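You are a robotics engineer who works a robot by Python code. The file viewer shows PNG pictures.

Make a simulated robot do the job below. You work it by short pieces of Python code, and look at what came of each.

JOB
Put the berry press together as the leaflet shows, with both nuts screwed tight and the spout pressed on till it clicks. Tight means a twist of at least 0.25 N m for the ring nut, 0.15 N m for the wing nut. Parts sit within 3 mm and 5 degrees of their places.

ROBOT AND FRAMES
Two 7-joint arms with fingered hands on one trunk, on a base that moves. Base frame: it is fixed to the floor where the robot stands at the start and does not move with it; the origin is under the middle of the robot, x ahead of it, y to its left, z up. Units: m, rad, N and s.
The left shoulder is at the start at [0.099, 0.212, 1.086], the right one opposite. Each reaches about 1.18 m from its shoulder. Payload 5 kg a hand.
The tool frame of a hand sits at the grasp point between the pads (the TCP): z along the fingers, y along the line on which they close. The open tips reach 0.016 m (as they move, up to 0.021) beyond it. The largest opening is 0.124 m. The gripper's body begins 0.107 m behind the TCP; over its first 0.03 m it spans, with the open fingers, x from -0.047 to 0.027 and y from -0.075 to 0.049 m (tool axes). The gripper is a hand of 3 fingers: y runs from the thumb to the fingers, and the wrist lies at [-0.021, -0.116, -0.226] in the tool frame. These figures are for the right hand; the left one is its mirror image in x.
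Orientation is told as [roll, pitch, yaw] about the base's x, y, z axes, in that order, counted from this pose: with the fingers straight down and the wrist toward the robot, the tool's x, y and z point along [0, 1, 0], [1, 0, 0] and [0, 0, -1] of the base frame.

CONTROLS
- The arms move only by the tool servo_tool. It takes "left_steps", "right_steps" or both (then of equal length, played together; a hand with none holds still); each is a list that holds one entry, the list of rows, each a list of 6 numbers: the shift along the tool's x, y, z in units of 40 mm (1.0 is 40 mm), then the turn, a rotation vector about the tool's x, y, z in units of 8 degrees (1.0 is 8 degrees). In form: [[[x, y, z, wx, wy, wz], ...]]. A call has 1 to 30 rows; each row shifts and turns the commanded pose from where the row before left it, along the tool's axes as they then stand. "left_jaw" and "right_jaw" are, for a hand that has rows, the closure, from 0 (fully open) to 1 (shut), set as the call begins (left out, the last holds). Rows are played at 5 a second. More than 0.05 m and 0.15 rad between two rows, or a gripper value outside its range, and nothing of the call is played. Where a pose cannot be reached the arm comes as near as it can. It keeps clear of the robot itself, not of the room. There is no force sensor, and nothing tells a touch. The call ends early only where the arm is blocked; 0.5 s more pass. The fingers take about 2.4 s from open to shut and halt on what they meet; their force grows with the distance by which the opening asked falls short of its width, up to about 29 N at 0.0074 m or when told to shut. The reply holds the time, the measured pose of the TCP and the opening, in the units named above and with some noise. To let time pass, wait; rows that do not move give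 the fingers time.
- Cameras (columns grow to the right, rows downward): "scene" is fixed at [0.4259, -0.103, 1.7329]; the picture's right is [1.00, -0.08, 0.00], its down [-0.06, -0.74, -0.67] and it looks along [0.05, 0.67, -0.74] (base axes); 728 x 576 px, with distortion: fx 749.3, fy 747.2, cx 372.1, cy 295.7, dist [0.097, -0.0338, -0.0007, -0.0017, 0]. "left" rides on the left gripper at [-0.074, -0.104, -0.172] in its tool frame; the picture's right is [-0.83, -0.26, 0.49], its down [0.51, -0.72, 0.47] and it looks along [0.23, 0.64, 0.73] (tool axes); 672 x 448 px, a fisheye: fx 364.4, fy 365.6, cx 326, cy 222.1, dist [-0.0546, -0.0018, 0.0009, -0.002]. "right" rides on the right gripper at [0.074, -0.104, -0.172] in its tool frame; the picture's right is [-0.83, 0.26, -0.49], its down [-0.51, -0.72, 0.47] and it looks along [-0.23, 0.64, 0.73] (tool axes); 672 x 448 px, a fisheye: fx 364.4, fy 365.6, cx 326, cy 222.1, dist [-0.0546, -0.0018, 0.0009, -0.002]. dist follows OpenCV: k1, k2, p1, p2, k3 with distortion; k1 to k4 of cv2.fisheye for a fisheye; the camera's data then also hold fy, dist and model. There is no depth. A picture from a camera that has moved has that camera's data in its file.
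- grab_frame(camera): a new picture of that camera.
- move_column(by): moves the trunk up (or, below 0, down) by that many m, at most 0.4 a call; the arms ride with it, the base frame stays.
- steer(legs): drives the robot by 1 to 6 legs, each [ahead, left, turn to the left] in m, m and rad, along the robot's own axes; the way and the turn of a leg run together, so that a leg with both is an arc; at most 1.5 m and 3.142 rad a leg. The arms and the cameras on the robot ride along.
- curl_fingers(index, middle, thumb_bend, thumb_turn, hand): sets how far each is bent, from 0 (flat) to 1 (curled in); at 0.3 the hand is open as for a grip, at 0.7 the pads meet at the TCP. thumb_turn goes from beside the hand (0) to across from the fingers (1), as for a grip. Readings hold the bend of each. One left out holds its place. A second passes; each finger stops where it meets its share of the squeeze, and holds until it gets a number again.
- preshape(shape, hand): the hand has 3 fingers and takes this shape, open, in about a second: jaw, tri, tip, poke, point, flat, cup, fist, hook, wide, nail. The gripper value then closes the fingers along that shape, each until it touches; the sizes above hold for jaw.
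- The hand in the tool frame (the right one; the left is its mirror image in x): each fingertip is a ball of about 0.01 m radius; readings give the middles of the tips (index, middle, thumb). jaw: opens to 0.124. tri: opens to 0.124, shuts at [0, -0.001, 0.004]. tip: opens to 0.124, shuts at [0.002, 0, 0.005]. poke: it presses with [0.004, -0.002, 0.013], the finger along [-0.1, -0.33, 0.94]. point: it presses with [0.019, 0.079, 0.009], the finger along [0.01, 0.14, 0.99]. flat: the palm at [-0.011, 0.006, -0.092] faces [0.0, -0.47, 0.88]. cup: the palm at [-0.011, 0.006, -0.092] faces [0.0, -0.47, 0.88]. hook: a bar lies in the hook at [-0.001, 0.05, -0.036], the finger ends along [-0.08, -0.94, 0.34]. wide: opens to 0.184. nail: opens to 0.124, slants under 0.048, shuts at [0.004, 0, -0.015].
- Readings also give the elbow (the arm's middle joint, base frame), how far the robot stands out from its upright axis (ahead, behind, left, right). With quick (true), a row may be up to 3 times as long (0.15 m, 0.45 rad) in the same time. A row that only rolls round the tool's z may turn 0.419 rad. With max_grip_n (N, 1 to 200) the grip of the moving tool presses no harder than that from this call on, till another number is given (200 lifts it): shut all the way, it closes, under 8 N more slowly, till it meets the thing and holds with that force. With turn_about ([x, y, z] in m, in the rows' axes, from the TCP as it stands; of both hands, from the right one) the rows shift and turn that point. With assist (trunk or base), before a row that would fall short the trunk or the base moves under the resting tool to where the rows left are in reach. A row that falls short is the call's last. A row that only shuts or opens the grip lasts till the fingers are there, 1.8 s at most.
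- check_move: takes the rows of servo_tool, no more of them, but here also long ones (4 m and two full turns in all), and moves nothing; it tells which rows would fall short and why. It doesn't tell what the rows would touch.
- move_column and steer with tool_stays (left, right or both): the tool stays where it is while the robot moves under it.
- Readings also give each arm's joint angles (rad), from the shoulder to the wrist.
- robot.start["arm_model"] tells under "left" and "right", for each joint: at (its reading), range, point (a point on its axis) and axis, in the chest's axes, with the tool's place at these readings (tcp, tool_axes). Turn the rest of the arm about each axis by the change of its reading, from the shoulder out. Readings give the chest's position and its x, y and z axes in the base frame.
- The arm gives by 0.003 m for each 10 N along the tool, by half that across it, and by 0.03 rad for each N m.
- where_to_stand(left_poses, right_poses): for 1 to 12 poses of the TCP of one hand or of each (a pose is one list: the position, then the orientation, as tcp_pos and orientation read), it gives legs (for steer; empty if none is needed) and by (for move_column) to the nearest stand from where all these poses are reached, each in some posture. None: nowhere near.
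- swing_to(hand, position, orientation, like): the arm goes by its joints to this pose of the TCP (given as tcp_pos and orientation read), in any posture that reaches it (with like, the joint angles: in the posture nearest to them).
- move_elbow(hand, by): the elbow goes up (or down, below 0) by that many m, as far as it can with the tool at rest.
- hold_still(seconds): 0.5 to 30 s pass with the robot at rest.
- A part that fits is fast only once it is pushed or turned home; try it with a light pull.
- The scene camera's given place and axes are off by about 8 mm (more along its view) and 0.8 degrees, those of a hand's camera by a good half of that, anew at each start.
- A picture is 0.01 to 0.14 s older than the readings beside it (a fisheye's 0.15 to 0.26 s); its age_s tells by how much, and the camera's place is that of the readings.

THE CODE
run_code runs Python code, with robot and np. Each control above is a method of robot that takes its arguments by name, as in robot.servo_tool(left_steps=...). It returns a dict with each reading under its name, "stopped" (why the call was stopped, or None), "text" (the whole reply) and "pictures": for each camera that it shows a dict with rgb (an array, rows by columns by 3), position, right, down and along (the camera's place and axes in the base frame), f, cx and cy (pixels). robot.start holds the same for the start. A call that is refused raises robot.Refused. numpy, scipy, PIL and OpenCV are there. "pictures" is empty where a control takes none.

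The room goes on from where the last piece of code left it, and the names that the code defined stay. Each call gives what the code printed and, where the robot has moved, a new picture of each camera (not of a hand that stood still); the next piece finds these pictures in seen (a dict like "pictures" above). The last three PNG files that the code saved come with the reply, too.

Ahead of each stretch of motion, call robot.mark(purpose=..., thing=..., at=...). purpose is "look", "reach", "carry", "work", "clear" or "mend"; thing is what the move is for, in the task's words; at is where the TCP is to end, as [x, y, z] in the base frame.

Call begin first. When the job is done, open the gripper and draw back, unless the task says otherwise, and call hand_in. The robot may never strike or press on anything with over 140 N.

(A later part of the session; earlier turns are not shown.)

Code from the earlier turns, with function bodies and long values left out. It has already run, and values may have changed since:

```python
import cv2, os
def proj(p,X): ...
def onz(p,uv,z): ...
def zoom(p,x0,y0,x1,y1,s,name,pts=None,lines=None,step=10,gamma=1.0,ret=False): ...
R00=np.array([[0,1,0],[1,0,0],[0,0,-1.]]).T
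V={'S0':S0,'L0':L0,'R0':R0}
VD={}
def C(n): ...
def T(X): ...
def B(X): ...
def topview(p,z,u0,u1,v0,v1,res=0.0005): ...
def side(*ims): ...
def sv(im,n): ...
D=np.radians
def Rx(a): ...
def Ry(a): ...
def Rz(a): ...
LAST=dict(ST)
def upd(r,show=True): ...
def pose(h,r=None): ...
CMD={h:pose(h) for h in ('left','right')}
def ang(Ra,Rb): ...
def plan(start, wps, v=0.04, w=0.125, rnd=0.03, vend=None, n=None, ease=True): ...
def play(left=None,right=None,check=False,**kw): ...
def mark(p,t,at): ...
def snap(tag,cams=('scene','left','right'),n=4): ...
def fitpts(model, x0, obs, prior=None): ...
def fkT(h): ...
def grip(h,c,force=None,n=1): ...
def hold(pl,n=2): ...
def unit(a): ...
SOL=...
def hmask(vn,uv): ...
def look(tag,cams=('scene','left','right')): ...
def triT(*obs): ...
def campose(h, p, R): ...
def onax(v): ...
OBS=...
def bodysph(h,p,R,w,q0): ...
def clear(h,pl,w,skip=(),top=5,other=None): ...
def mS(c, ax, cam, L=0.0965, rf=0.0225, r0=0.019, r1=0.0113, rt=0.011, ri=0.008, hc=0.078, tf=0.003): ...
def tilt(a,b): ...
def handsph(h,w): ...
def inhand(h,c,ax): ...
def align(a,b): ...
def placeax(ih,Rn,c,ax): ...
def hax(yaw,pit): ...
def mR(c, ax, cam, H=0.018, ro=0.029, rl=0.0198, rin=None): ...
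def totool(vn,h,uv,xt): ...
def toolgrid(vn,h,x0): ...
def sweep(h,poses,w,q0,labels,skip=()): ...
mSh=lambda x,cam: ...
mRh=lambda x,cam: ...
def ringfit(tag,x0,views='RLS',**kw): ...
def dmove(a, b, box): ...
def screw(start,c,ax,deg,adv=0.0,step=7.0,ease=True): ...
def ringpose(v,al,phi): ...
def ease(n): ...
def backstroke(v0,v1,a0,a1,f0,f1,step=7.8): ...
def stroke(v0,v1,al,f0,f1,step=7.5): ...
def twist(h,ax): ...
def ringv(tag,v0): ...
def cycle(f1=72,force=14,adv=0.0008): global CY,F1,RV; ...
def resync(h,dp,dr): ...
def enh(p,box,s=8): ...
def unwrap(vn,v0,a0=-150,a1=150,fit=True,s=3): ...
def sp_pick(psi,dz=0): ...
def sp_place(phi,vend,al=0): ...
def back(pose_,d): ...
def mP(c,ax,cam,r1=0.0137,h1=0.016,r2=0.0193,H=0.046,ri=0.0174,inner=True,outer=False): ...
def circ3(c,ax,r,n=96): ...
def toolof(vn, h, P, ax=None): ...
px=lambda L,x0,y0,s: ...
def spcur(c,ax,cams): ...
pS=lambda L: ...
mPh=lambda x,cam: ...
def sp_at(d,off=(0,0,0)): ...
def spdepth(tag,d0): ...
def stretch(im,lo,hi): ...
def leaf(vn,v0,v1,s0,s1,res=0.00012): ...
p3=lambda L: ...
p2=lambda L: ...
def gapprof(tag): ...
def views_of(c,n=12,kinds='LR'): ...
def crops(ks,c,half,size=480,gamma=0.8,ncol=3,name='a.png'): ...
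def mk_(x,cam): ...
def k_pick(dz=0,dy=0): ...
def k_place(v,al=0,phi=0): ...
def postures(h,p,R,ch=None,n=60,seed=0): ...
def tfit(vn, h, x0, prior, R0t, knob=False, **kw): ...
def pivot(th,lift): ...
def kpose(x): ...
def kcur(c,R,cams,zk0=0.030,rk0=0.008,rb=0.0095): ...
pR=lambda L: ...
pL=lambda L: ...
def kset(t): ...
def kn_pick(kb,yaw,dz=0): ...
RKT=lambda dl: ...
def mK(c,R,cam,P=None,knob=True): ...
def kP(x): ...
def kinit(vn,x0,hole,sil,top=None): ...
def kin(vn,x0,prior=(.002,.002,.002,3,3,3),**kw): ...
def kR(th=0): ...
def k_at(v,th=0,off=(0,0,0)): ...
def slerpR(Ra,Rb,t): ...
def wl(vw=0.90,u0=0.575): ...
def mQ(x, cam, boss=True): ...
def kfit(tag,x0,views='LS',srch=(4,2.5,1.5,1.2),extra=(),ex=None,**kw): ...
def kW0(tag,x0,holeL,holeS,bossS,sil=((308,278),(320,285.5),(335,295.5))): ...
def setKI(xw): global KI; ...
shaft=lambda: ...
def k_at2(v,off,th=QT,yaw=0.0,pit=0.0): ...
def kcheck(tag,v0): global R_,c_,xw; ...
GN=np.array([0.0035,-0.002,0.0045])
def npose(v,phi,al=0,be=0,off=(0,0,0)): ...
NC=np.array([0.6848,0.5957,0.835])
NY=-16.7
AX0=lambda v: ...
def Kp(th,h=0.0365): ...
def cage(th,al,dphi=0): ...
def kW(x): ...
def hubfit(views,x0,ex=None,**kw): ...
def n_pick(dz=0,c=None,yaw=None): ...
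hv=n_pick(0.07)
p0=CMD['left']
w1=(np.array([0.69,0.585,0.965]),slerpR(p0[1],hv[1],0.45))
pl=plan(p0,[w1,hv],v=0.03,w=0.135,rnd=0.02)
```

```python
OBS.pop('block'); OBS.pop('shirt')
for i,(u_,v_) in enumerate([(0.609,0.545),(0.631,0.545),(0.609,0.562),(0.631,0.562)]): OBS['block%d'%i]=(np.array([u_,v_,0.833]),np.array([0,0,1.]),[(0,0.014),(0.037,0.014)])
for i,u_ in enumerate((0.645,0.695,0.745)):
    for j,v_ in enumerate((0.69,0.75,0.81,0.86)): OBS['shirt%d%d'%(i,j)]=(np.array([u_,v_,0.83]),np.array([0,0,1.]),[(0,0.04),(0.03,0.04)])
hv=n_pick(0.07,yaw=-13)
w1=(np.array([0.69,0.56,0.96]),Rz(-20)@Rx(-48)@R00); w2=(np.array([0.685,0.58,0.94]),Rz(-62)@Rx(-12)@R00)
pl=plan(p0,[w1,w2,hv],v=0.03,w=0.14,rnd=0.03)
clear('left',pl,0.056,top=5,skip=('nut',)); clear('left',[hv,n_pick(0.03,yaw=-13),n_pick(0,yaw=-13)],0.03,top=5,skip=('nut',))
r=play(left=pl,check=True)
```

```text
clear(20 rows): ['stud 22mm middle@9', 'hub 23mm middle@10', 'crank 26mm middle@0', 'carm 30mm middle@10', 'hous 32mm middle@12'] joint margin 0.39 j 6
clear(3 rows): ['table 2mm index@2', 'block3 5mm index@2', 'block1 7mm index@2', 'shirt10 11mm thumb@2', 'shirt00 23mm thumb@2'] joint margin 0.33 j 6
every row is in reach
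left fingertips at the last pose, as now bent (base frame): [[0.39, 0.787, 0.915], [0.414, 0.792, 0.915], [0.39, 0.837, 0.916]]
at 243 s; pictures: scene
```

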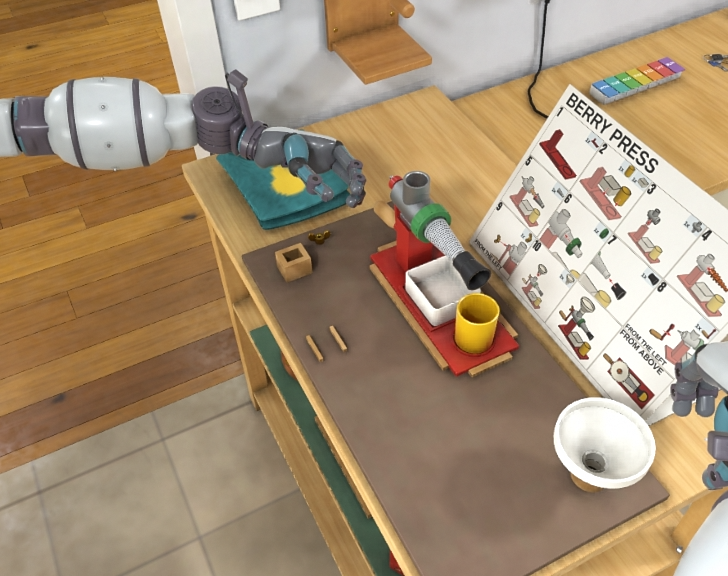

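```python
def RI(t,yaw=0): return Rz(yaw)@Ry(t)@np.array([[0,0,1.],[-1,0,0],[0,-1,0]])
print(RI(30).round(2),np.linalg.det(RI(30)))
GI=np.array([-0.002,0.0,0.002])
def r_hold(th,t,d=0.0,v=0.567): R=RI(t); return (AX0(v)+[-0.085*np.cos(D(th)),0,-0.085*np.sin(D(th))-0.001]-R@GI-R[:,2]*d,R)
q0=LAST['right_joint angles']
wait=[(np.array([0.66,0.44,0.95]),RI(25,15)),(np.array([0.67,0.46,0.93]),RI(15,0)),(np.array([0.66,0.44,0.95]),RI(35,0)),(np.array([0.68,0.45,0.94]),RI(25,-15))]
for ps in (wait[0],r_hold(90,35),r_hold(58,10)): print(ps[0].round(3)); postures('right',*ps)
S_=unit(onax(0.55)-T(C('S81')['position']))
for ps in wait:
    q=campose('right',*ps); cam=T(q['position']); uv=proj(q,B(np.array([onax(0.55),onax(0.52)]))); d=unit(onax(0.55)-cam)
    print(cam.round(2),uv.round().tolist(),hmask('R6',uv),'dist',np.linalg.norm(onax(0.55)-cam).round(2),'to scene',np.degrees(np.arccos(d@S_)).round(),'to axis',np.degrees(np.arccos(d[1])).round())
```

```text
[[ 0.   -0.5   0.87]
 [-1.    0.    0.  ]
 [ 0.   -0.87 -0.5 ]] 1.0
[0.66 0.44 0.95]
  elbow [0.24 0.22 0.86] q [ 0.78 -0.36 -0.63  1.89  2.86  1.91  0.27] margin 0.0
  elbow [0.46 0.01 0.99] q [ 1.38  0.12 -1.2   1.89  0.53 -1.8  -2.03] margin 0.2
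  elbow [ 0.51 -0.02  1.09] q [ 1.62  0.18 -1.44  1.89  0.74 -1.64 -1.81] margin 0.37
  elbow [ 0.52 -0.02  1.12] q [ 1.7   0.19 -1.51  1.89  0.8  -1.58 -1.75] margin 0.43
  elbow [ 0.53 -0.02  1.15] q [ 1.77  0.19 -1.58  1.89  0.85 -1.53 -1.7 ] margin 0.48
  elbow [ 0.53 -0.02  1.19] q [ 1.87  0.18 -1.68  1.89  0.91 -1.45 -1.63] margin 0.56
  elbow [ 0.54 -0.01  1.24] q [ 1.97  0.17 -1.77  1.89  0.97 -1.36 -1.57] margin 0.57
  elbow [ 0.54 -0.01  1.27] q [ 2.04  0.15 -1.85  1.89  1.01 -1.29 -1.52] margin 0.55
  elbow [0.54 0.01 1.31] q [ 2.13  0.12 -1.93  1.89  1.05 -1.21 -1.47] margin 0.52
  elbow [0.53 0.03 1.36] q [ 2.26  0.06 -2.05  1.89  1.12 -1.08 -1.39] margin 0.47
  elbow [0.52 0.06 1.4 ] q [ 2.35  0.01 -2.14  1.89  1.16 -0.98 -1.34] margin 0.41
  elbow [0.47 0.14 1.5 ] q [ 2.59 -0.18 -2.37  1.89  1.27 -0.66 -1.18] margin 0.2
[0.794 0.565 0.887]
  elbow [0.46 0.2  1.05] q [ 1.49 -0.3  -1.11  1.02  0.53 -1.62 -2.06] margin 0.1
  elbow [0.48 0.19 1.09] q [ 1.59 -0.26 -1.29  1.02  0.73 -1.55 -1.96] margin 0.14
  elbow [0.5  0.18 1.12] q [ 1.68 -0.24 -1.43  1.02  0.89 -1.48 -1.9 ] margin 0.16
  elbow [0.51 0.18 1.15] q [ 1.76 -0.23 -1.56  1.02  1.03 -1.41 -1.85] margin 0.17
  elbow [0.51 0.18 1.18] q [ 1.84 -0.24 -1.69  1.02  1.16 -1.33 -1.81] margin 0.16
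  elbow [0.52 0.19 1.22] q [ 1.94 -0.26 -1.84  1.02  1.33 -1.24 -1.78] margin 0.14
  elbow [0.51 0.2  1.26] q [ 2.04 -0.29 -2.01  1.02  1.51 -1.13 -1.76] margin 0.11
  elbow [0.51 0.22 1.29] q [ 2.12 -0.33 -2.15  1.02  1.67 -1.04 -1.76] margin 0.07
  elbow [0.49 0.24 1.32] q [ 2.21 -0.4  -2.32  1.02  1.88 -0.92 -1.79] margin 0.0
[0.749 0.565 0.899]
  elbow [0.3  0.25 0.91] q [ 0.98 -0.4  -0.84  1.35  2.72  1.51  0.86] margin 0.0
  elbow [0.42 0.17 0.97] q [ 1.28 -0.22 -1.21  1.35  0.01 -1.59 -1.93] margin 0.18
  elbow [0.47 0.15 1.03] q [ 1.47 -0.18 -1.43  1.35  0.25 -1.56 -1.72] margin 0.23
  elbow [0.49 0.15 1.07] q [ 1.57 -0.17 -1.54  1.35  0.38 -1.53 -1.62] margin 0.23
  elbow [0.5  0.15 1.11] q [ 1.67 -0.17 -1.66  1.35  0.5  -1.48 -1.52] margin 0.23
  elbow [0.51 0.15 1.14] q [ 1.75 -0.18 -1.75  1.35  0.59 -1.44 -1.45] margin 0.22
  elbow [0.52 0.16 1.17] q [ 1.83 -0.2  -1.83  1.35  0.67 -1.39 -1.38] margin 0.2
  elbow [0.52 0.17 1.2 ] q [ 1.91 -0.22 -1.93  1.35  0.76 -1.33 -1.32] margin 0.18
  elbow [0.52 0.2  1.26] q [ 2.04 -0.28 -2.08  1.35  0.91 -1.22 -1.21] margin 0.12
  elbow [0.5  0.23 1.31] q [ 2.18 -0.37 -2.25  1.35  1.07 -1.08 -1.11] margin 0.03
[0.57 0.34 1.12] [[298.0, 450.0], [273.0, 438.0]] [ True  True] dist 0.34 to scene 21.0 to axis 52.0
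[0.53 0.39 1.08] [[333.0, 444.0], [304.0, 434.0]] [ True  True] dist 0.33 to scene 33.0 to axis 60.0
[0.58 0.37 1.14] [[353.0, 472.0], [323.0, 465.0]] [ True  True] dist 0.33 to scene 20.0 to axis 56.0
[0.55 0.41 1.11] [[401.0, 446.0], [368.0, 442.0]] [ True  True] dist 0.31 to scene 29.0 to axis 63.0
at 243 s; pictures: none, as the robot has not moved
```

```python
res=[]
for u_ in (0.66,0.69):
  for v_ in (0.42,0.46):
    for z_ in (0.92,0.95):
      for t in (0,10,20):
        for yw in (0,15,30,45):
          for ro in (-60,-40,-20,0,20,40,60):
            ps=(np.array([u_,v_,z_]),RI(t,yw)@Rz(ro)); q=campose('right',*ps); cam=T(q['position']); uv=proj(q,B(np.array([onax(0.56),onax(0.52)]))); d=unit(onax(0.55)-cam)
            if uv[:,1].max()<405 and uv[:,0].max()<280 and cam[2]>0.93:
                a1=np.degrees(np.arccos(d@S_)); a2=np.degrees(np.arccos(d[1]))
                if a2>48: res.append((round(min(a1,48)+0.5*min(a2,65)-0.08*np.degrees(ang(ps[1],RI(35)))-100*np.linalg.norm(onax(0.55)-cam),1),u_,v_,z_,t,yw,ro,cam.round(2).tolist(),uv.round().tolist(),round(a1),round(a2)))
for r_ in sorted(res,key=lambda x:-x[0])[:10]: print(r_)
```

```text
(np.float64(37.3), 0.69, 0.46, 0.92, 0, 30, -60, [0.51, 0.42, 1.04], [[206.0, 378.0], [206.0, 335.0]], 43, 66)
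(np.float64(36.7), 0.66, 0.46, 0.92, 0, 30, -60, [0.48, 0.42, 1.04], [[199.0, 365.0], [199.0, 325.0]], 45, 68)
(np.float64(34.9), 0.69, 0.46, 0.92, 10, 30, -60, [0.53, 0.43, 1.06], [[181.0, 378.0], [184.0, 333.0]], 39, 68)
(np.float64(34.8), 0.66, 0.46, 0.92, 10, 30, -60, [0.5, 0.43, 1.06], [[171.0, 363.0], [174.0, 322.0]], 42, 69)
(np.float64(33.7), 0.66, 0.46, 0.92, 20, 30, -60, [0.52, 0.45, 1.09], [[144.0, 361.0], [150.0, 317.0]], 39, 71)
(np.float64(33.3), 0.69, 0.46, 0.92, 20, 30, -60, [0.55, 0.45, 1.09], [[157.0, 376.0], [164.0, 329.0]], 36, 69)
(np.float64(32.9), 0.69, 0.46, 0.95, 0, 30, -60, [0.51, 0.42, 1.07], [[239.0, 376.0], [240.0, 335.0]], 39, 67)
(np.float64(32.6), 0.66, 0.46, 0.95, 0, 30, -60, [0.48, 0.42, 1.07], [[229.0, 363.0], [230.0, 325.0]], 42, 69)
(np.float64(30.7), 0.66, 0.46, 0.95, 10, 30, -60, [0.5, 0.43, 1.09], [[202.0, 364.0], [205.0, 323.0]], 39, 70)
(np.float64(30.6), 0.69, 0.46, 0.95, 10, 30, -60, [0.53, 0.43, 1.09], [[214.0, 377.0], [218.0, 334.0]], 36, 68)
at 243 s; pictures: none, as the robot has not moved
```

```python
res=[]
for u_ in (0.63,0.66,0.69):
  for v_ in (0.42,0.46):
    for z_ in (0.95,0.98,1.01,1.04):
      for t in (0,15,30,45):
        for yw in (-30,-15,0,15,30):
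          for ro in (0,25,50,75,100,125):
            ps=(np.array([u_,v_,z_]),RI(t,yw)@Rz(ro)); q=campose('right',*ps); cam=T(q['position']); uv=proj(q,B(np.array([onax(0.56),onax(0.52)]))); d=unit(onax(0.55)-cam)
            if cam[2]>0.93 and uv[:,1].max()<405 and uv[:,1].min()>60 and uv[:,0].min()>80 and (uv[:,0].max()<290 or (uv[:,0].max()<335 and uv[:,1].max()<185)):
                a1=np.degrees(np.arccos(d@S_)); a2=np.degrees(np.arccos(d[1]))
                if a2>48: res.append((round(min(a1,50)+0.5*min(a2,65)-0.08*np.degrees(ang(ps[1],RI(35))+ang(ps[1],CMD['right'][1]))-100*np.linalg.norm(onax(0.55)-cam),1),u_,v_,z_,t,yw,ro,cam.round(2).tolist(),uv.round().tolist(),round(a1),round(a2),round(np.degrees(ang(ps[1],RI(35)))),round(np.degrees(ang(ps[1],CMD['right'][1])))))
for r_ in sorted(res,key=lambda x:-x[0])[:12]: print(r_)
print(np.degrees(ang(RI(35),CMD['right'][1])))
```

```text
(np.float64(34.6), 0.69, 0.42, 0.95, 45, -30, 125, [0.49, 0.48, 0.99], [[309.0, 90.0], [325.0, 133.0]], 58, 78, 145, 58)
(np.float64(34.5), 0.69, 0.46, 1.04, 0, -30, 100, [0.49, 0.47, 0.95], [[259.0, 133.0], [241.0, 174.0]], 61, 74, 116, 91)
(np.float64(34.5), 0.69, 0.46, 1.04, 15, -30, 125, [0.49, 0.52, 0.97], [[197.0, 154.0], [202.0, 203.0]], 65, 84, 140, 82)
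(np.float64(34.4), 0.69, 0.46, 1.04, 15, -30, 100, [0.48, 0.47, 1.0], [[265.0, 150.0], [254.0, 193.0]], 56, 77, 116, 76)
(np.float64(34.3), 0.69, 0.42, 0.98, 45, -30, 125, [0.49, 0.48, 1.02], [[277.0, 103.0], [293.0, 145.0]], 54, 78, 145, 58)
(np.float64(34.3), 0.69, 0.46, 1.01, 15, -30, 125, [0.49, 0.52, 0.94], [[233.0, 151.0], [237.0, 199.0]], 69, 84, 140, 82)
(np.float64(34.3), 0.69, 0.46, 1.01, 30, -30, 125, [0.48, 0.52, 0.99], [[246.0, 156.0], [256.0, 201.0]], 62, 85, 142, 70)
(np.float64(34.3), 0.69, 0.46, 1.01, 45, -30, 125, [0.49, 0.52, 1.05], [[261.0, 158.0], [277.0, 201.0]], 56, 85, 145, 58)
(np.float64(34.3), 0.69, 0.46, 1.04, 30, -30, 100, [0.47, 0.48, 1.05], [[277.0, 166.0], [271.0, 208.0]], 50, 77, 118, 61)
(np.float64(34.1), 0.69, 0.46, 0.95, 30, -30, 125, [0.48, 0.52, 0.93], [[314.0, 140.0], [324.0, 185.0]], 70, 85, 142, 70)
(np.float64(34.1), 0.69, 0.46, 1.04, 0, -30, 75, [0.48, 0.44, 1.0], [[327.0, 152.0], [298.0, 182.0]], 52, 71, 94, 91)
(np.float64(33.9), 0.69, 0.46, 1.04, 30, -30, 125, [0.48, 0.52, 1.02], [[213.0, 164.0], [223.0, 209.0]], 59, 85, 142, 70)
125.63266798368659
at 243 s; pictures: none, as the robot has not moved
```

```python
mark('reach','wing nut',hv[0])
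play(left=hold(pl,2),left_jaw=0.55)
look('82',('left','scene'))
sv(side(zoom(V['L82'],315,290,415,390,8,0,ret=True,gamma=0.7)),'b.png')
```

```text
left t= 247.1 p [0.6805 0.5936 0.9191] rpy [  -0.23   -0.17 -102.93] w 0.0556 q [ 1.28  0.95 -0.74  1.52  1.8  -1.62 -1.35] elb [0.31 0.83 1.08]
   err mm [-0.4 -1.  -1.2] deg [-0.12  0.26  0.07]
L82 pts 0 edges 74 shift(table) mm [-1.2  2.8 -0.2] rot mrad [ 1.1 -2.2 -0.6] med 0.14
at 247 s; pictures: scene, left, b.png
```

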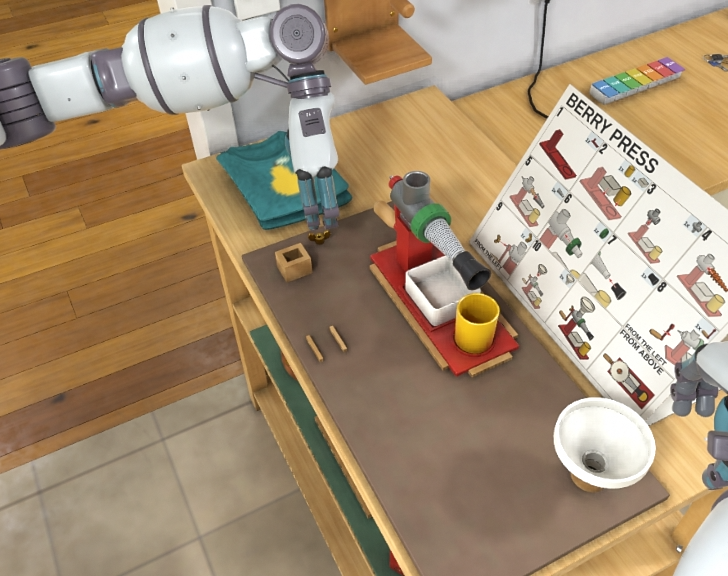

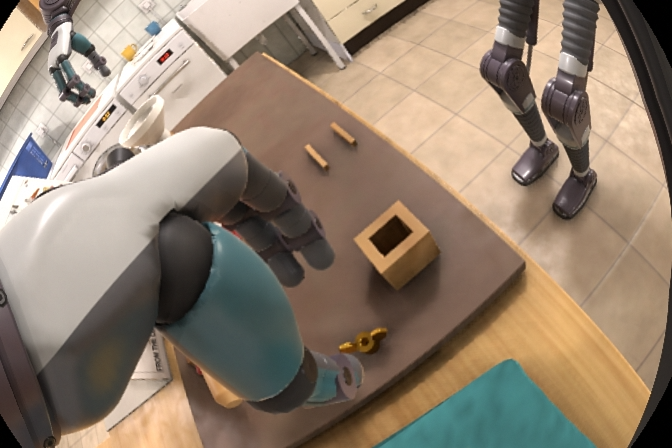

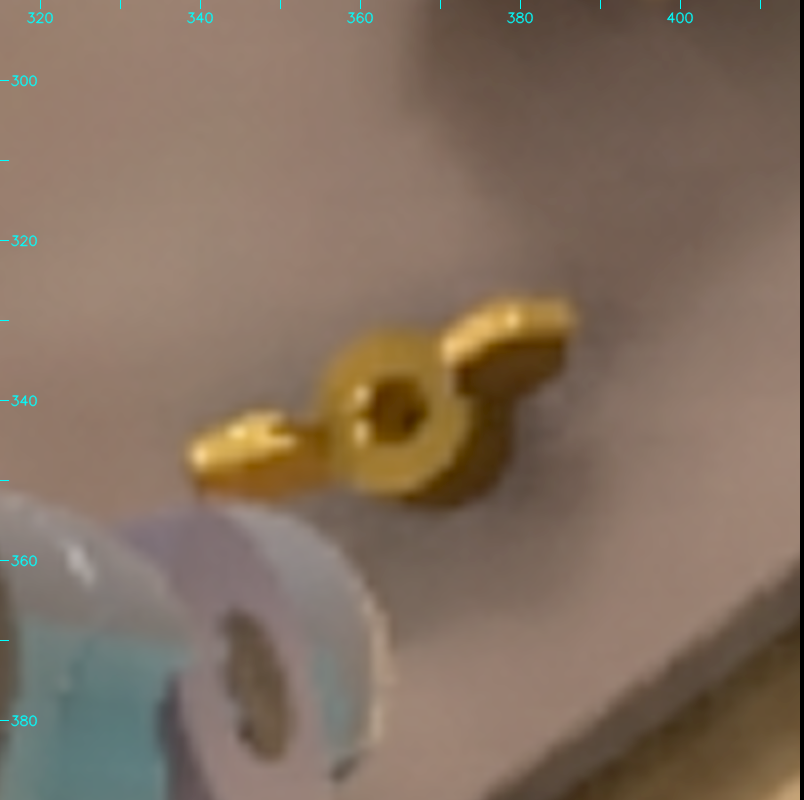

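```python
from scipy.optimize import minimize, least_squares
def nutparts(c,R,P):
    r,H,t=P[:3]; t_=np.linspace(0,2*np.pi,24,endpoint=False)
    boss=np.vstack([np.c_[r*np.cos(t_),r*np.sin(t_),np.full(24,h)] for h in (0,H)]); poly=np.array(P[3:]).reshape(-1,2)
    out=[boss]+[np.array([[s*a,y,h] for a,h in poly for y in (-t/2,t/2)]) for s in (1,-1)]
    return [c+o@R.T for o in out]
def silh(p,parts,box,S=6):
    x0,y0,x1,y1=box; m=np.zeros(((y1-y0)*S,(x1-x0)*S),np.uint8)
    for o in parts:
        uv=(proj(p,B(o))-[x0,y0]+0.5)*S-0.5; cv2.fillConvexPoly(m,cv2.convexHull((uv*16).round().astype(np.int32)),255,cv2.LINE_AA,4)
    return cv2.GaussianBlur(cv2.resize(m.astype(np.float32)/255,(x1-x0,y1-y0),interpolation=cv2.INTER_AREA),(0,0),0.8)
def brass(vn,box):
    x0,y0,x1,y1=box; im=V[vn]['rgb'][y0:y1,x0:x1].astype(np.float32)+4; k=(im[...,1]-im[...,2])/(im[...,1]+im[...,2]); bg=np.percentile(k,30); fg=np.percentile(k,93)
    return np.clip((k-bg)/(0.75*(fg-bg)),0,1)
NV={'L82':((334,322,392,358),None),'R24':((240,116,288,154),None),'S64':((305,226,333,247),None),'R8':((6,120,42,158),None),'L72':((154,347,186,380),None)}
P0=np.array([0.0075,0.011,0.0035, 0.006,0.005, 0.006,0.013, 0.014,0.022, 0.020,0.019, 0.020,0.012, 0.013,0.006])
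obsM={k:brass(k,b[0]) for k,b in NV.items()}; Cs={k:C(k) for k in NV}
def resid(x):
    r=[]
    for i,(k,b) in enumerate(NV.items()):
        c=NC+np.r_[x[1+2*i:3+2*i]*0.001,0]; r.append((silh(Cs[k],nutparts(c,Rz(NY+x[0]),P0+x[11:]*0.001),b[0])-obsM[k]).ravel())
    return np.concatenate(r+[x[11:]*0.35,x[1:11]*0.2])
def lsq(f,x,h=0.25,it=12):
    for i in range(it):
        r=f(x); J=np.array([(f(x+h*e)-f(x-h*e))/(2*h) for e in np.eye(len(x))]).T; d=np.linalg.solve(J.T@J+0.05*np.eye(len(x)),-J.T@r); x=x+np.clip(d,-1.5,1.5)
        if np.abs(d).max()<0.03: break
    return x
x=lsq(resid,np.zeros(11+len(P0))); NP=P0+x[11:]*0.001; print(x[:11].round(1),NP.round(4))
ims=[]
for i,(k,b) in enumerate(NV.items()):
    c=NC+np.r_[x[1+2*i:3+2*i]*0.001,0]; L=[proj(Cs[k],B(o)) for o in nutparts(c,Rz(NY+x[0]),NP)]; L=[l[cv2.convexHull(l.astype(np.float32),returnPoints=False).ravel()] for l in L]; L=[np.vstack([l,l[:1]]) for l in L]
    ims.append(zoom(V[k],*b[0],int(330/(b[0][3]-b[0][1])),0,ret=True,lines=L,gamma=0.7))
a_,b_=side(*ims[:3]),side(*ims[3:]); W_=max(a_.shape[1],b_.shape[1]); sv(np.vstack([np.pad(i,((0,0),(0,W_-i.shape[1]),(0,0))) for i in (a_,b_)]),'a.png')
cN=NC+np.r_[x[1:3]*0.001,0]; NYf=NY+x[0]; print('tool',toolof('L82','left',cN+[0,0,0.0108],Rz(NYf)[:,0]))
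```

```text
[ 2.2 -1.7  0.  -0.8 -0.1  0.1  0.   0.6 -0.4 -0.5 -0.1] [0.0077 0.0109 0.0034 0.0065 0.0033 0.0065 0.0127 0.0125 0.02   0.0181 0.0172 0.0183 0.012  0.0139 0.0055]
tool (array([ 0.00380284, -0.00084358,  0.07333751]), array([ 0.99958058,  0.02880415, -0.00299626]))
at 247 s; pictures: a.png
```

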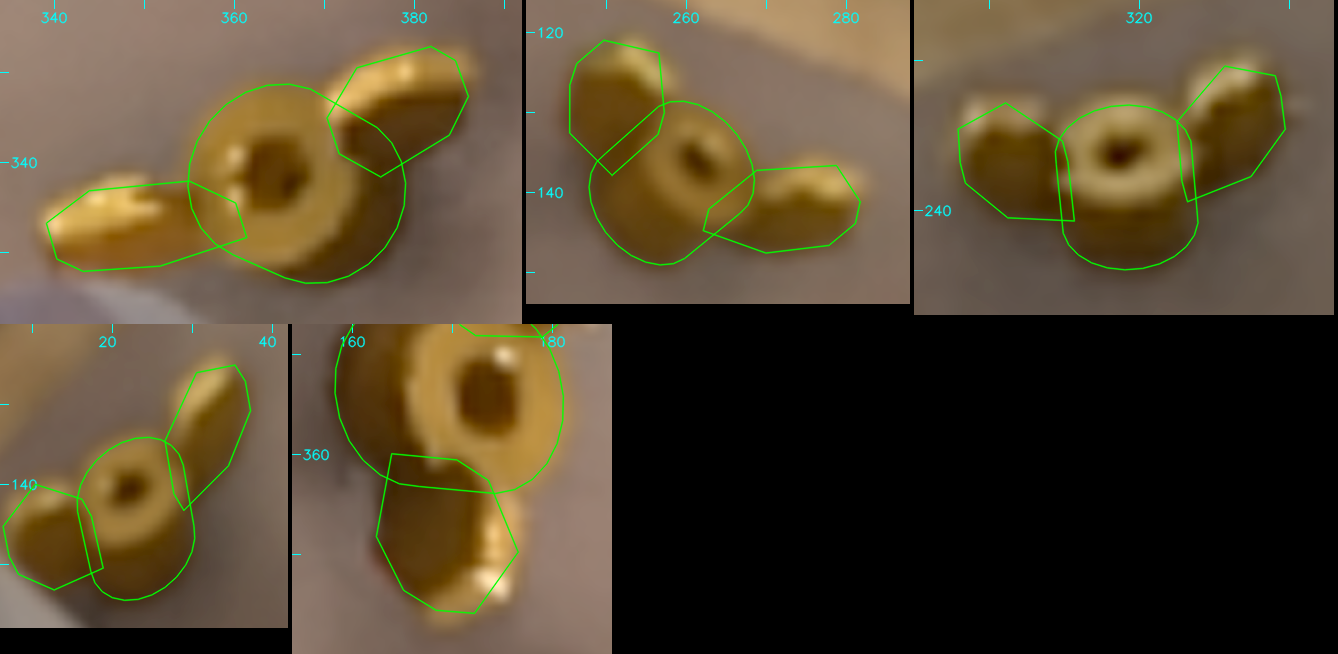

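```python
p,R=CMD['left']; nW=p+R@np.array([0.0038,-0.0008,0.0733])
Rg=R@Rz(1.2)@Rx(-2.5); gp_=nW-Rg@np.array([0.0033,0.0008,0.0045]); gp_[2]=0.8532; gp=(gp_,Rg); print(gp_)
pl=plan(CMD['left'],[(gp_+[0,0,0.03],Rg),gp],v=[0.014,0.012],rnd=0.008)
clear('left',pl,0.028,top=4,skip=('nut','table'))
mark('reach','wing nut',gp_)
play(left=hold(pl,2),left_jaw=0.775)
print(LAST['left_fingertips'],((fkT('left')[0]-CMD['left'][0])*1000).round(1))
snap('83',('left','scene'))
sv(side(zoom(V['L83'],270,250,380,360,7,0,ret=True,gamma=0.7),zoom(V['S83'],295,205,345,255,14,0,ret=True,gamma=0.7)),'b.png')
```

```text
[0.68186741 0.59623789 0.8532    ]
clear(7 rows): ['block3 6mm index@6', 'shirt10 10mm thumb@6', 'block1 11mm index@6', 'shirt00 23mm thumb@6'] joint margin 0.39 j 6
left t= 249.1 p [0.6812 0.5938 0.8527] rpy [  -0.     -2.58 -104.3 ] w 0.0277 q [ 1.22  0.92 -0.76  1.44  1.79 -1.57 -1.47] elb [0.31 0.82 1.06]
   err mm [-0.7 -2.4 -0.5] deg [-0.08  0.02 -0.1 ]
[[-0.0087, 0.0235, 0.0045], [0.0151, 0.024, 0.0047], [-0.0001, -0.0239, 0.0031]] [-0.2 -1.5  1.2]
at 249 s; pictures: scene, left, b.png
```

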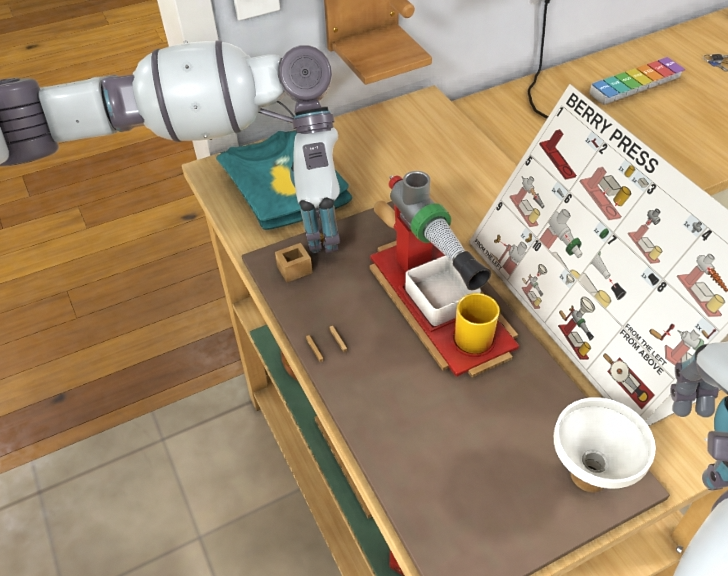

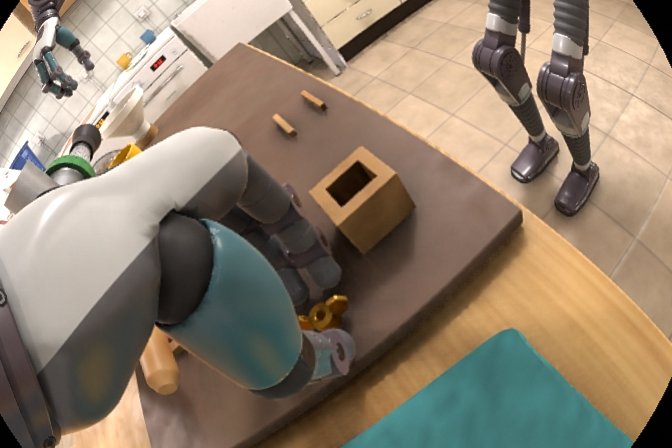

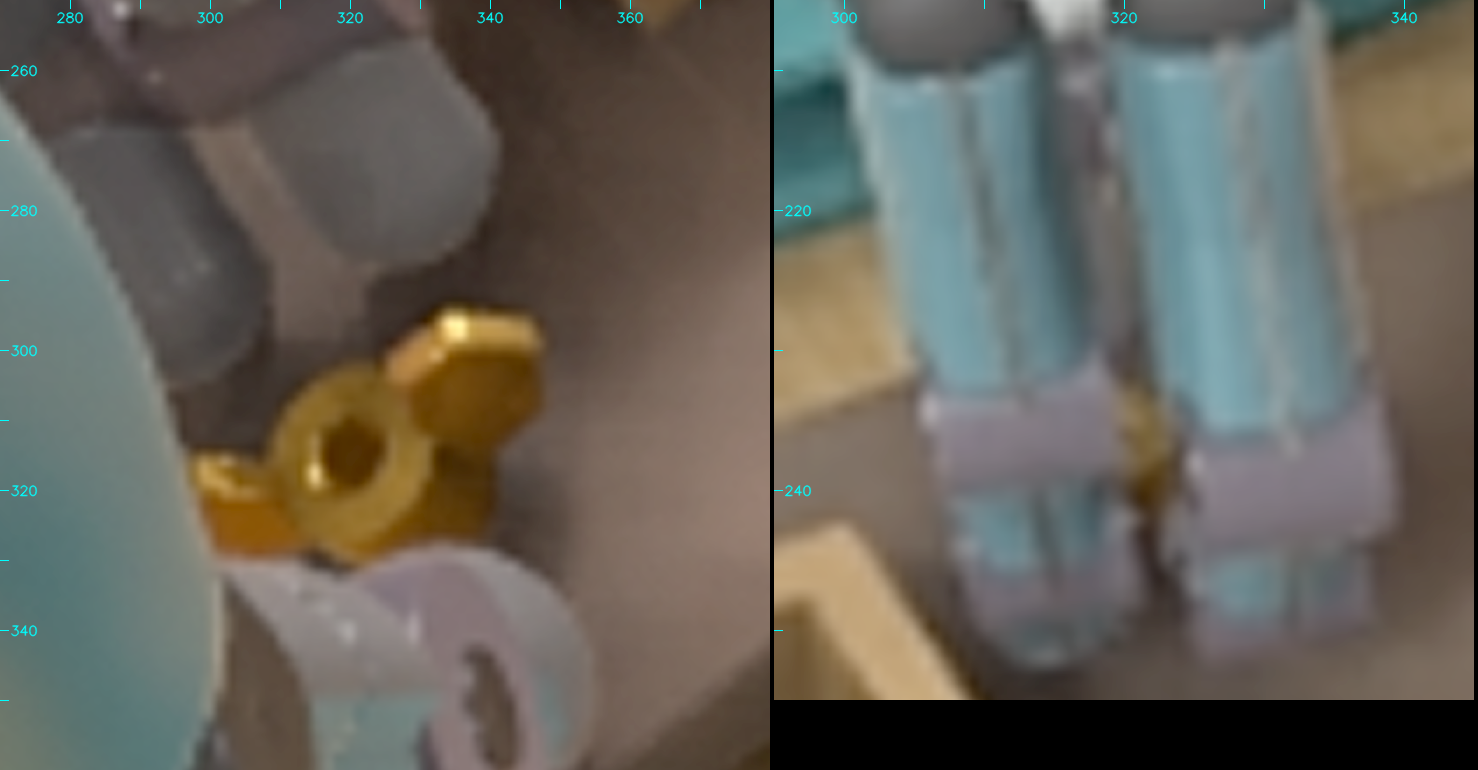

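```python
p,R=CMD['left']
play(left=[(p+[0,0.0004,-0.001],R)]*2)
grip('left',1.0,5)
snap('84',('left',))
sv(side(zoom(V['L83'],280,260,370,350,7,0,ret=True,gamma=0.6),zoom(V['L84'],280,260,370,350,7,0,ret=True,gamma=0.6)),'b.png')
```

```text
left t= 249.8 p [0.6813 0.5941 0.8526] rpy [   0.     -2.41 -104.3 ] w 0.0285 q [ 1.22  0.92 -0.76  1.44  1.79 -1.57 -1.47] elb [0.31 0.82 1.06]
   err mm [-0.6 -2.5  0.4] deg [ 0.09 -0.02 -0.1 ]
left t= 251.3 p [0.6819 0.5963 0.8538] rpy [   0.     -2.29 -104.3 ] w 0.0037 q [ 1.22  0.92 -0.76  1.44  1.79 -1.58 -1.47] elb [0.31 0.82 1.06]
   err mm [ 0.  -0.4  1.6] deg [ 0.2  -0.05 -0.1 ]
   tips [[-0.0087, 0.0103, 0.0045], [0.0162, 0.0116, 0.0049], [-0.0001, -0.0152, 0.004]] bend [0.7, 0.68, 0.68, 1.0] fk err [-0.5 -0.8  1.7]
at 251 s; pictures: scene, left, b.png
```

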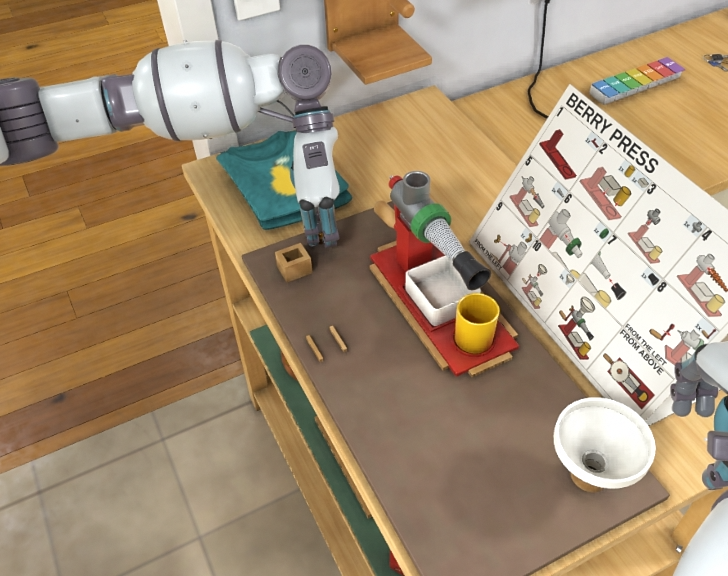

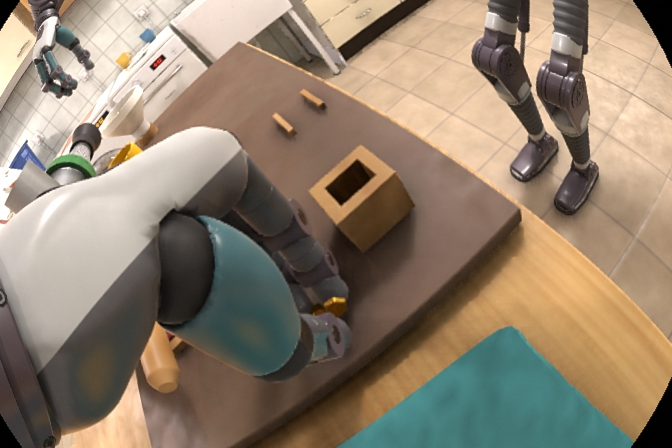

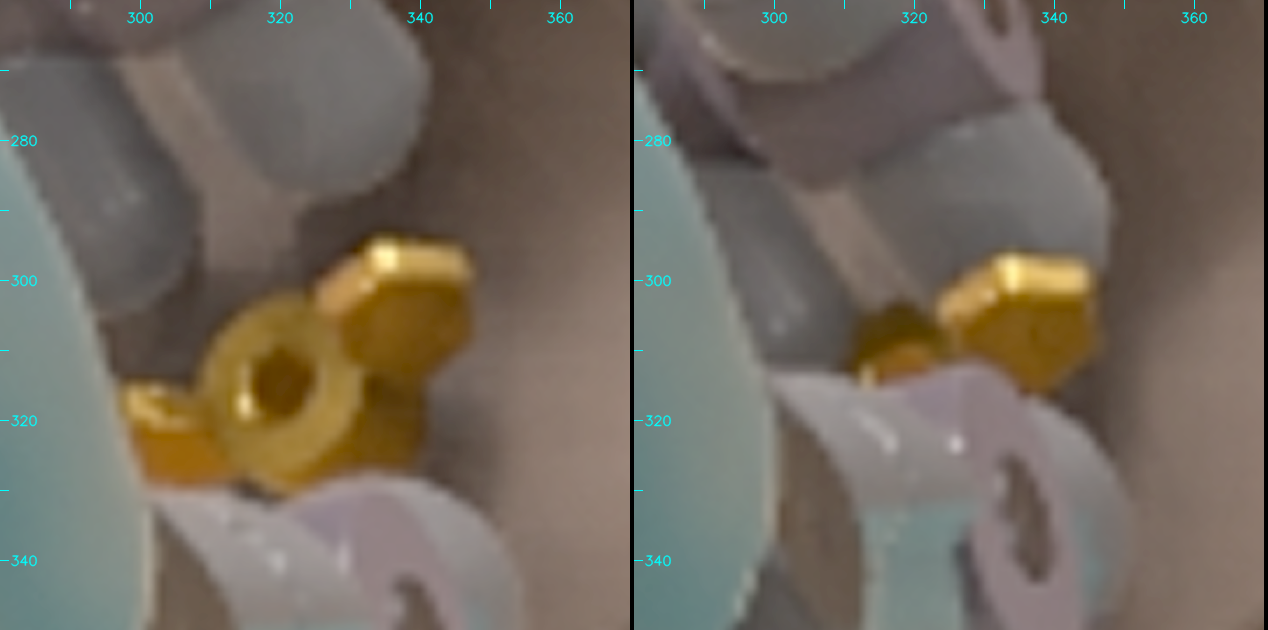

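```python
p,R=CMD['left']
mark('carry','wing nut',p+[0,0,0.022])
play(left=hold([(p+[0,0,dz],R) for dz in (0.004,0.011,0.018,0.022)],1))
print(LAST['left_fingertips'])
snap('85',('left','scene'))
sv(side(zoom(V['L84'],280,260,370,350,7,0,ret=True,gamma=0.6),zoom(V['L85'],280,260,370,350,7,0,ret=True,gamma=0.6)),'b.png')
```

```text
left t= 252.5 p [0.6821 0.5964 0.8736] rpy [  -0.     -2.58 -104.3 ] w 0.0037 q [ 1.23  0.92 -0.74  1.46  1.8  -1.6  -1.45] elb [0.31 0.83 1.07]
   err mm [ 0.2 -0.2 -0.6] deg [-0.08  0.02 -0.1 ]
[[-0.0087, 0.0103, 0.0045], [0.0162, 0.0116, 0.0049], [-0.0001, -0.0152, 0.004]]
at 253 s; pictures: scene, left, b.png
```

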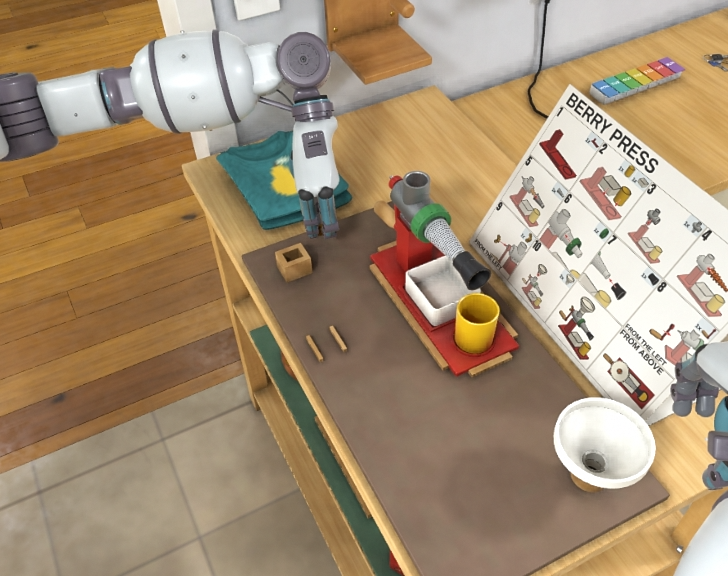

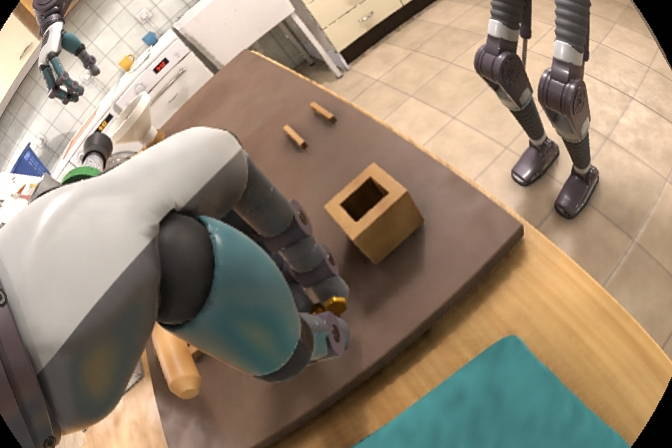

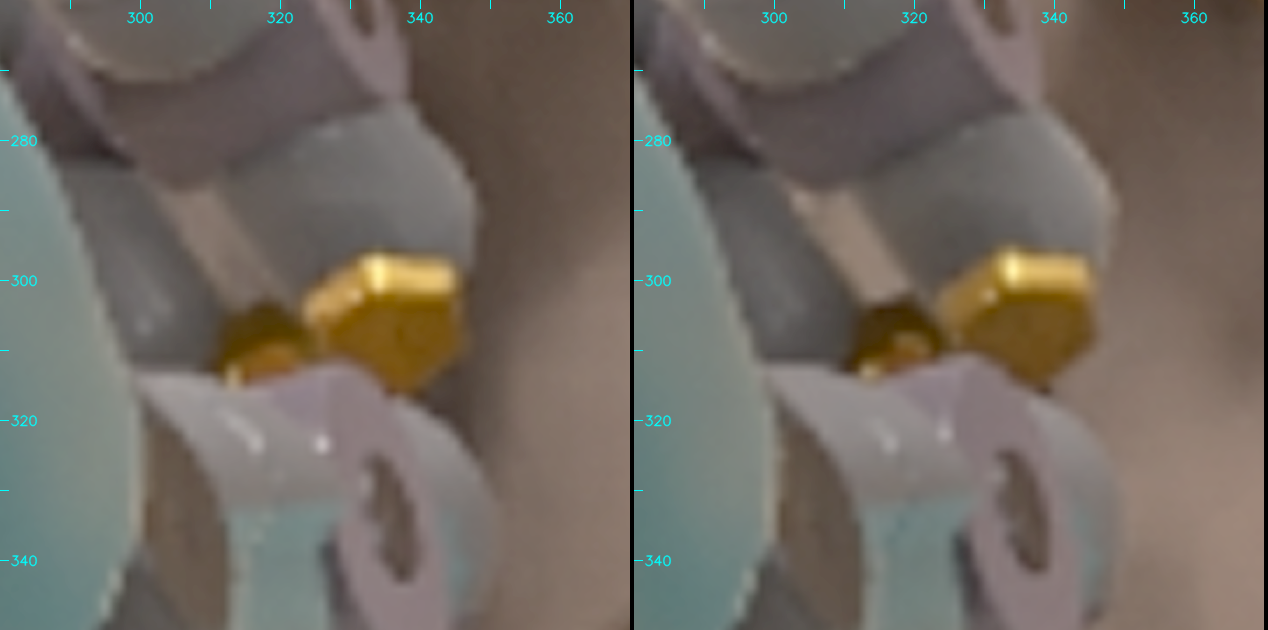

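```python
p,R=CMD['left']; Rp=pose('left')[1]
NI=(np.array([0.0035,-0.0005,0.0148]),Rp.T@Rz(NYf))      # base centre and frame of the nut in the tool
print(NI[1].round(3))
def nR(phi): return Rz(-0.5)@Ry(phi)@np.array([[0,1.,0],[0,0,1],[-1,0,0]])@np.diag([1,-1,1.])
print(nR(0).round(2),np.linalg.det(nR(0)))
def n_at(v,phi,off=(0,0,0),yaw=0,pit=0):
    R=Rz(yaw)@Rx(pit)@nR(phi)@NI[1].T; return (AX0(v)+np.array(off)/1000-R@NI[0],R)
PH=75; tg=n_at(0.556,PH); print(tg[0],np.degrees(ang(tg[1],npose(0.55,PH)[1])))
ws=[(np.array([0.69,0.592,0.925]),Rz(-75)@Rx(-8)@R00),(np.array([0.715,0.58,0.965]),Rz(-25)@Rx(-45)@R00),(np.array([0.76,0.58,0.975]),Ry(28)@Rx(-80)@R00),tg]
pl=plan(CMD['left'],ws,v=0.03,w=0.14,rnd=0.035)
OBS.pop('nut',None)
clear('left',pl,0.004,top=6)
clear('left',[n_at(0.531,a) for a in (75,55,35,15,0)],0.004,top=6,skip=('stud','hub'))
r=play(left=pl,check=True)
```

```text
[[ 1.     0.004  0.   ]
 [ 0.004 -0.999  0.045]
 [ 0.    -0.045 -0.999]]
[[ 0.   -1.    0.01]
 [ 0.    0.01  1.  ]
 [-1.    0.    0.  ]] 1.0
[0.79914491 0.57077441 0.97255365] 2.58768702974747
clear(26 rows): ['wall 3mm ball@22', 'shelf 10mm cam@25', 'stud 13mm thumb@25', 'crank 17mm middle@25', 'block3 22mm index@0', 'hub 25mm thumb@25'] joint margin 0.43 j 6
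clear(5 rows): ['carm 2mm middle@2', 'crank 7mm middle@0', 'hous 17mm thumb@0', 'wall 23mm ball@1', 'shirt01 32mm wrist@4', 'shirt11 32mm wrist@4'] joint margin 0.52 j 5
every row is in reach
left fingertips at the last pose, as now bent (base frame): [[0.525, 0.837, 0.964], [0.503, 0.828, 0.956], [0.511, 0.831, 0.986]]
at 253 s; pictures: scene
```

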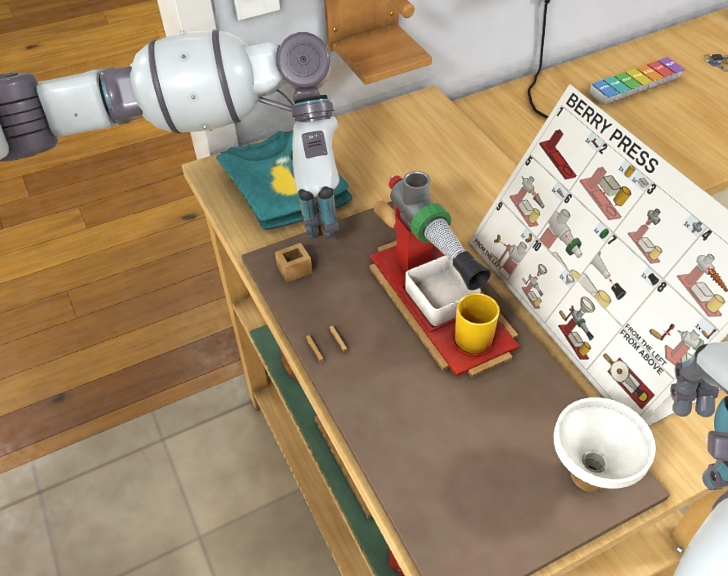

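```python
print([(float(a),b,c,d) for a,b,c,d in views_of(np.array([0.60,0.91,1.08]),40)])
sv(side(zoom(V['S64'],140,0,460,200,2.5,0,ret=True,step=20),zoom(V['R48b'],0,90,200,448,2,0,ret=True,step=20)),'a.png')
sv(side(zoom(V['R55'],0,220,280,448,2.6,0,ret=True,step=20),zoom(V['R51'],0,60,200,448,1.8,0,ret=True,step=20)),'b.png')
```

```text
[(0.633, 'R51', (24, 391), 7), (0.655, 'R43', (46, 390), 5), (0.657, 'R38', (59, 432), 3), (0.657, 'R39', (60, 431), 3), (0.657, 'R48', (57, 391), 4), (0.657, 'R48b', (57, 391), 4), (0.659, 'R37', (58, 432), 3), (0.659, 'R47', (59, 390), 4), (0.661, 'R46', (59, 388), 4), (0.662, 'R45', (60, 390), 4), (0.663, 'R44', (59, 389), 4), (0.676, 'R36', (58, 428), 3), (0.775, 'R35', (62, 414), 2), (0.814, 'R26', (43, 388), 1), (0.814, 'R27', (44, 390), 1)]
at 253 s; pictures: a.png, b.png
```

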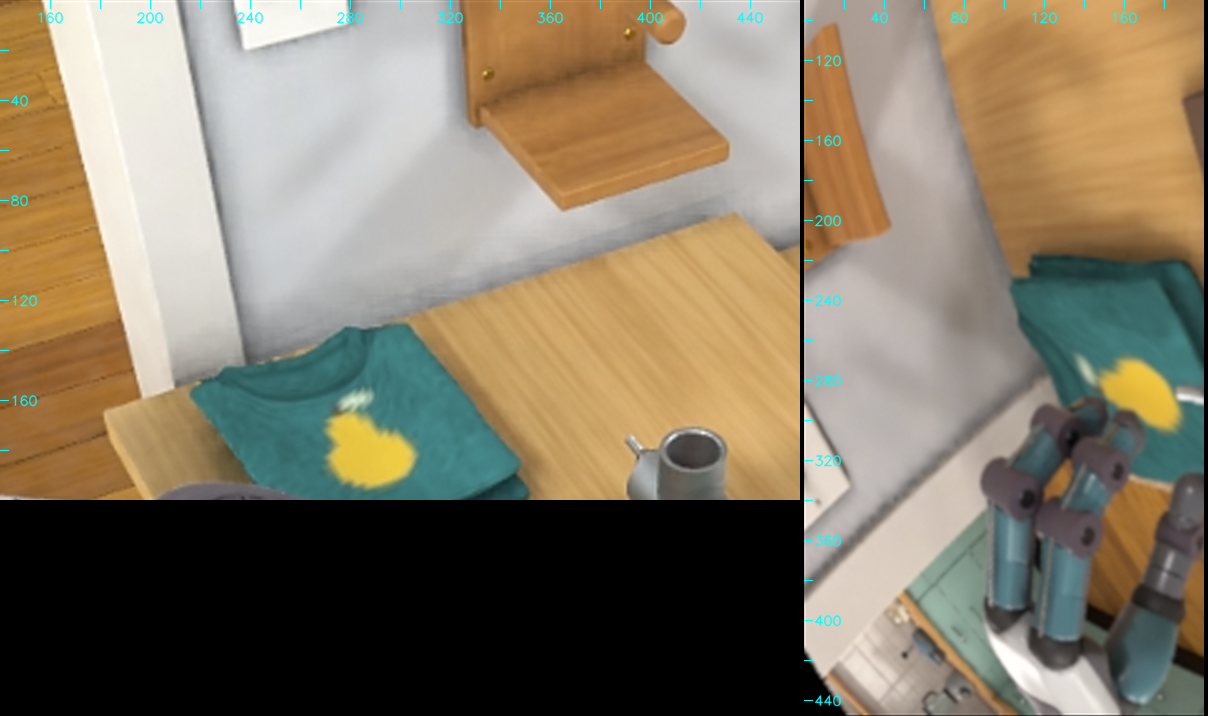

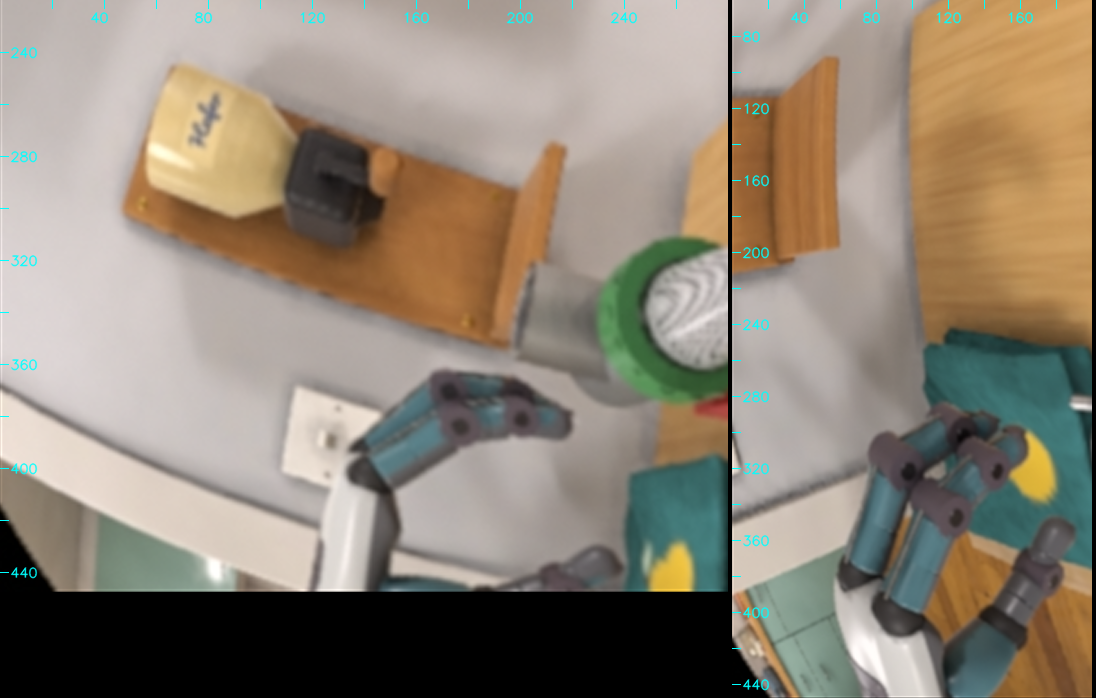

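```python
print('switch corner'); triT(('S64',(237.5,19.5)),('R48b',(23,333)),('R51',(7,308)))
print('shelf near front bottom'); triT(('S64',(365.5,84)),('R48b',(43,205)),('R51',(59.5,197)))
print('shelf far front bottom'); triT(('S64',(431,63.5)),('R48b',(17,102)),('R51',(59,92)),('R55',(217.5,277)))
print('plate corner'); triT(('S64',(328,51)),('R51',(35,205)),('R55',(195,353)))
print('frame far edge'); fitpts(lambda x:{'e':np.linspace([x[0],x[1],0.7],[x[0],x[1],1.5],40)},[0.66,0.92],[('S64','e',[(212,2),(224,70),(237,140)]),('R48b','e',[(2,388),(60,330),(116,282)]),('R55','e',[(2,369),(60,395),(120,417)])],[.1,.1])
print('frame near edge'); fitpts(lambda x:{'e':np.linspace([x[0],x[1],0.7],[x[0],x[1],1.5],40)},[0.60,0.92],[('S64','e',[(194,80),(209,152)]),('R48b','e',[(12,424),(50,385),(88,350)]),('R55','e',[(2,397),(60,424),(116,445)])],[.1,.1])
print('knob of the mill'); triT(('S64',(408,10)),('R55',(148,280)))
```

```text
switch corner
[0.7122 0.9452 1.0559] [array([1.9, 0.3]), array([-1.2, -7.4]), array([-0.8,  8.9])]
shelf near front bottom
[0.8754 0.788  0.9676] [array([-0. ,  0.9]), array([-1.8, -0.9]), array([0.5, 1.3])]
shelf far front bottom
[1.0108 0.7887 0.9653] [array([-0.1,  1.8]), array([-3.8, -0.5]), array([0.4, 1.6]), array([0.7, 0.2])]
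plate corner
[0.8715 0.9293 0.9616] [array([ 1.4, -0.6]), array([-1.,  1.]), array([1.1, 0.9])]
frame far edge
fit [0.6673 0.9286] sd [0.0003 0.0011] rms 2.3
frame near edge
fit [0.6072 0.9275] sd [0.0004 0.0011] rms 1.67
knob of the mill
[0.946  0.7615 1.1013] [array([ 1.2, -0.4]), array([0. , 1.1])]
at 253 s; pictures: none, as the robot has not moved
```

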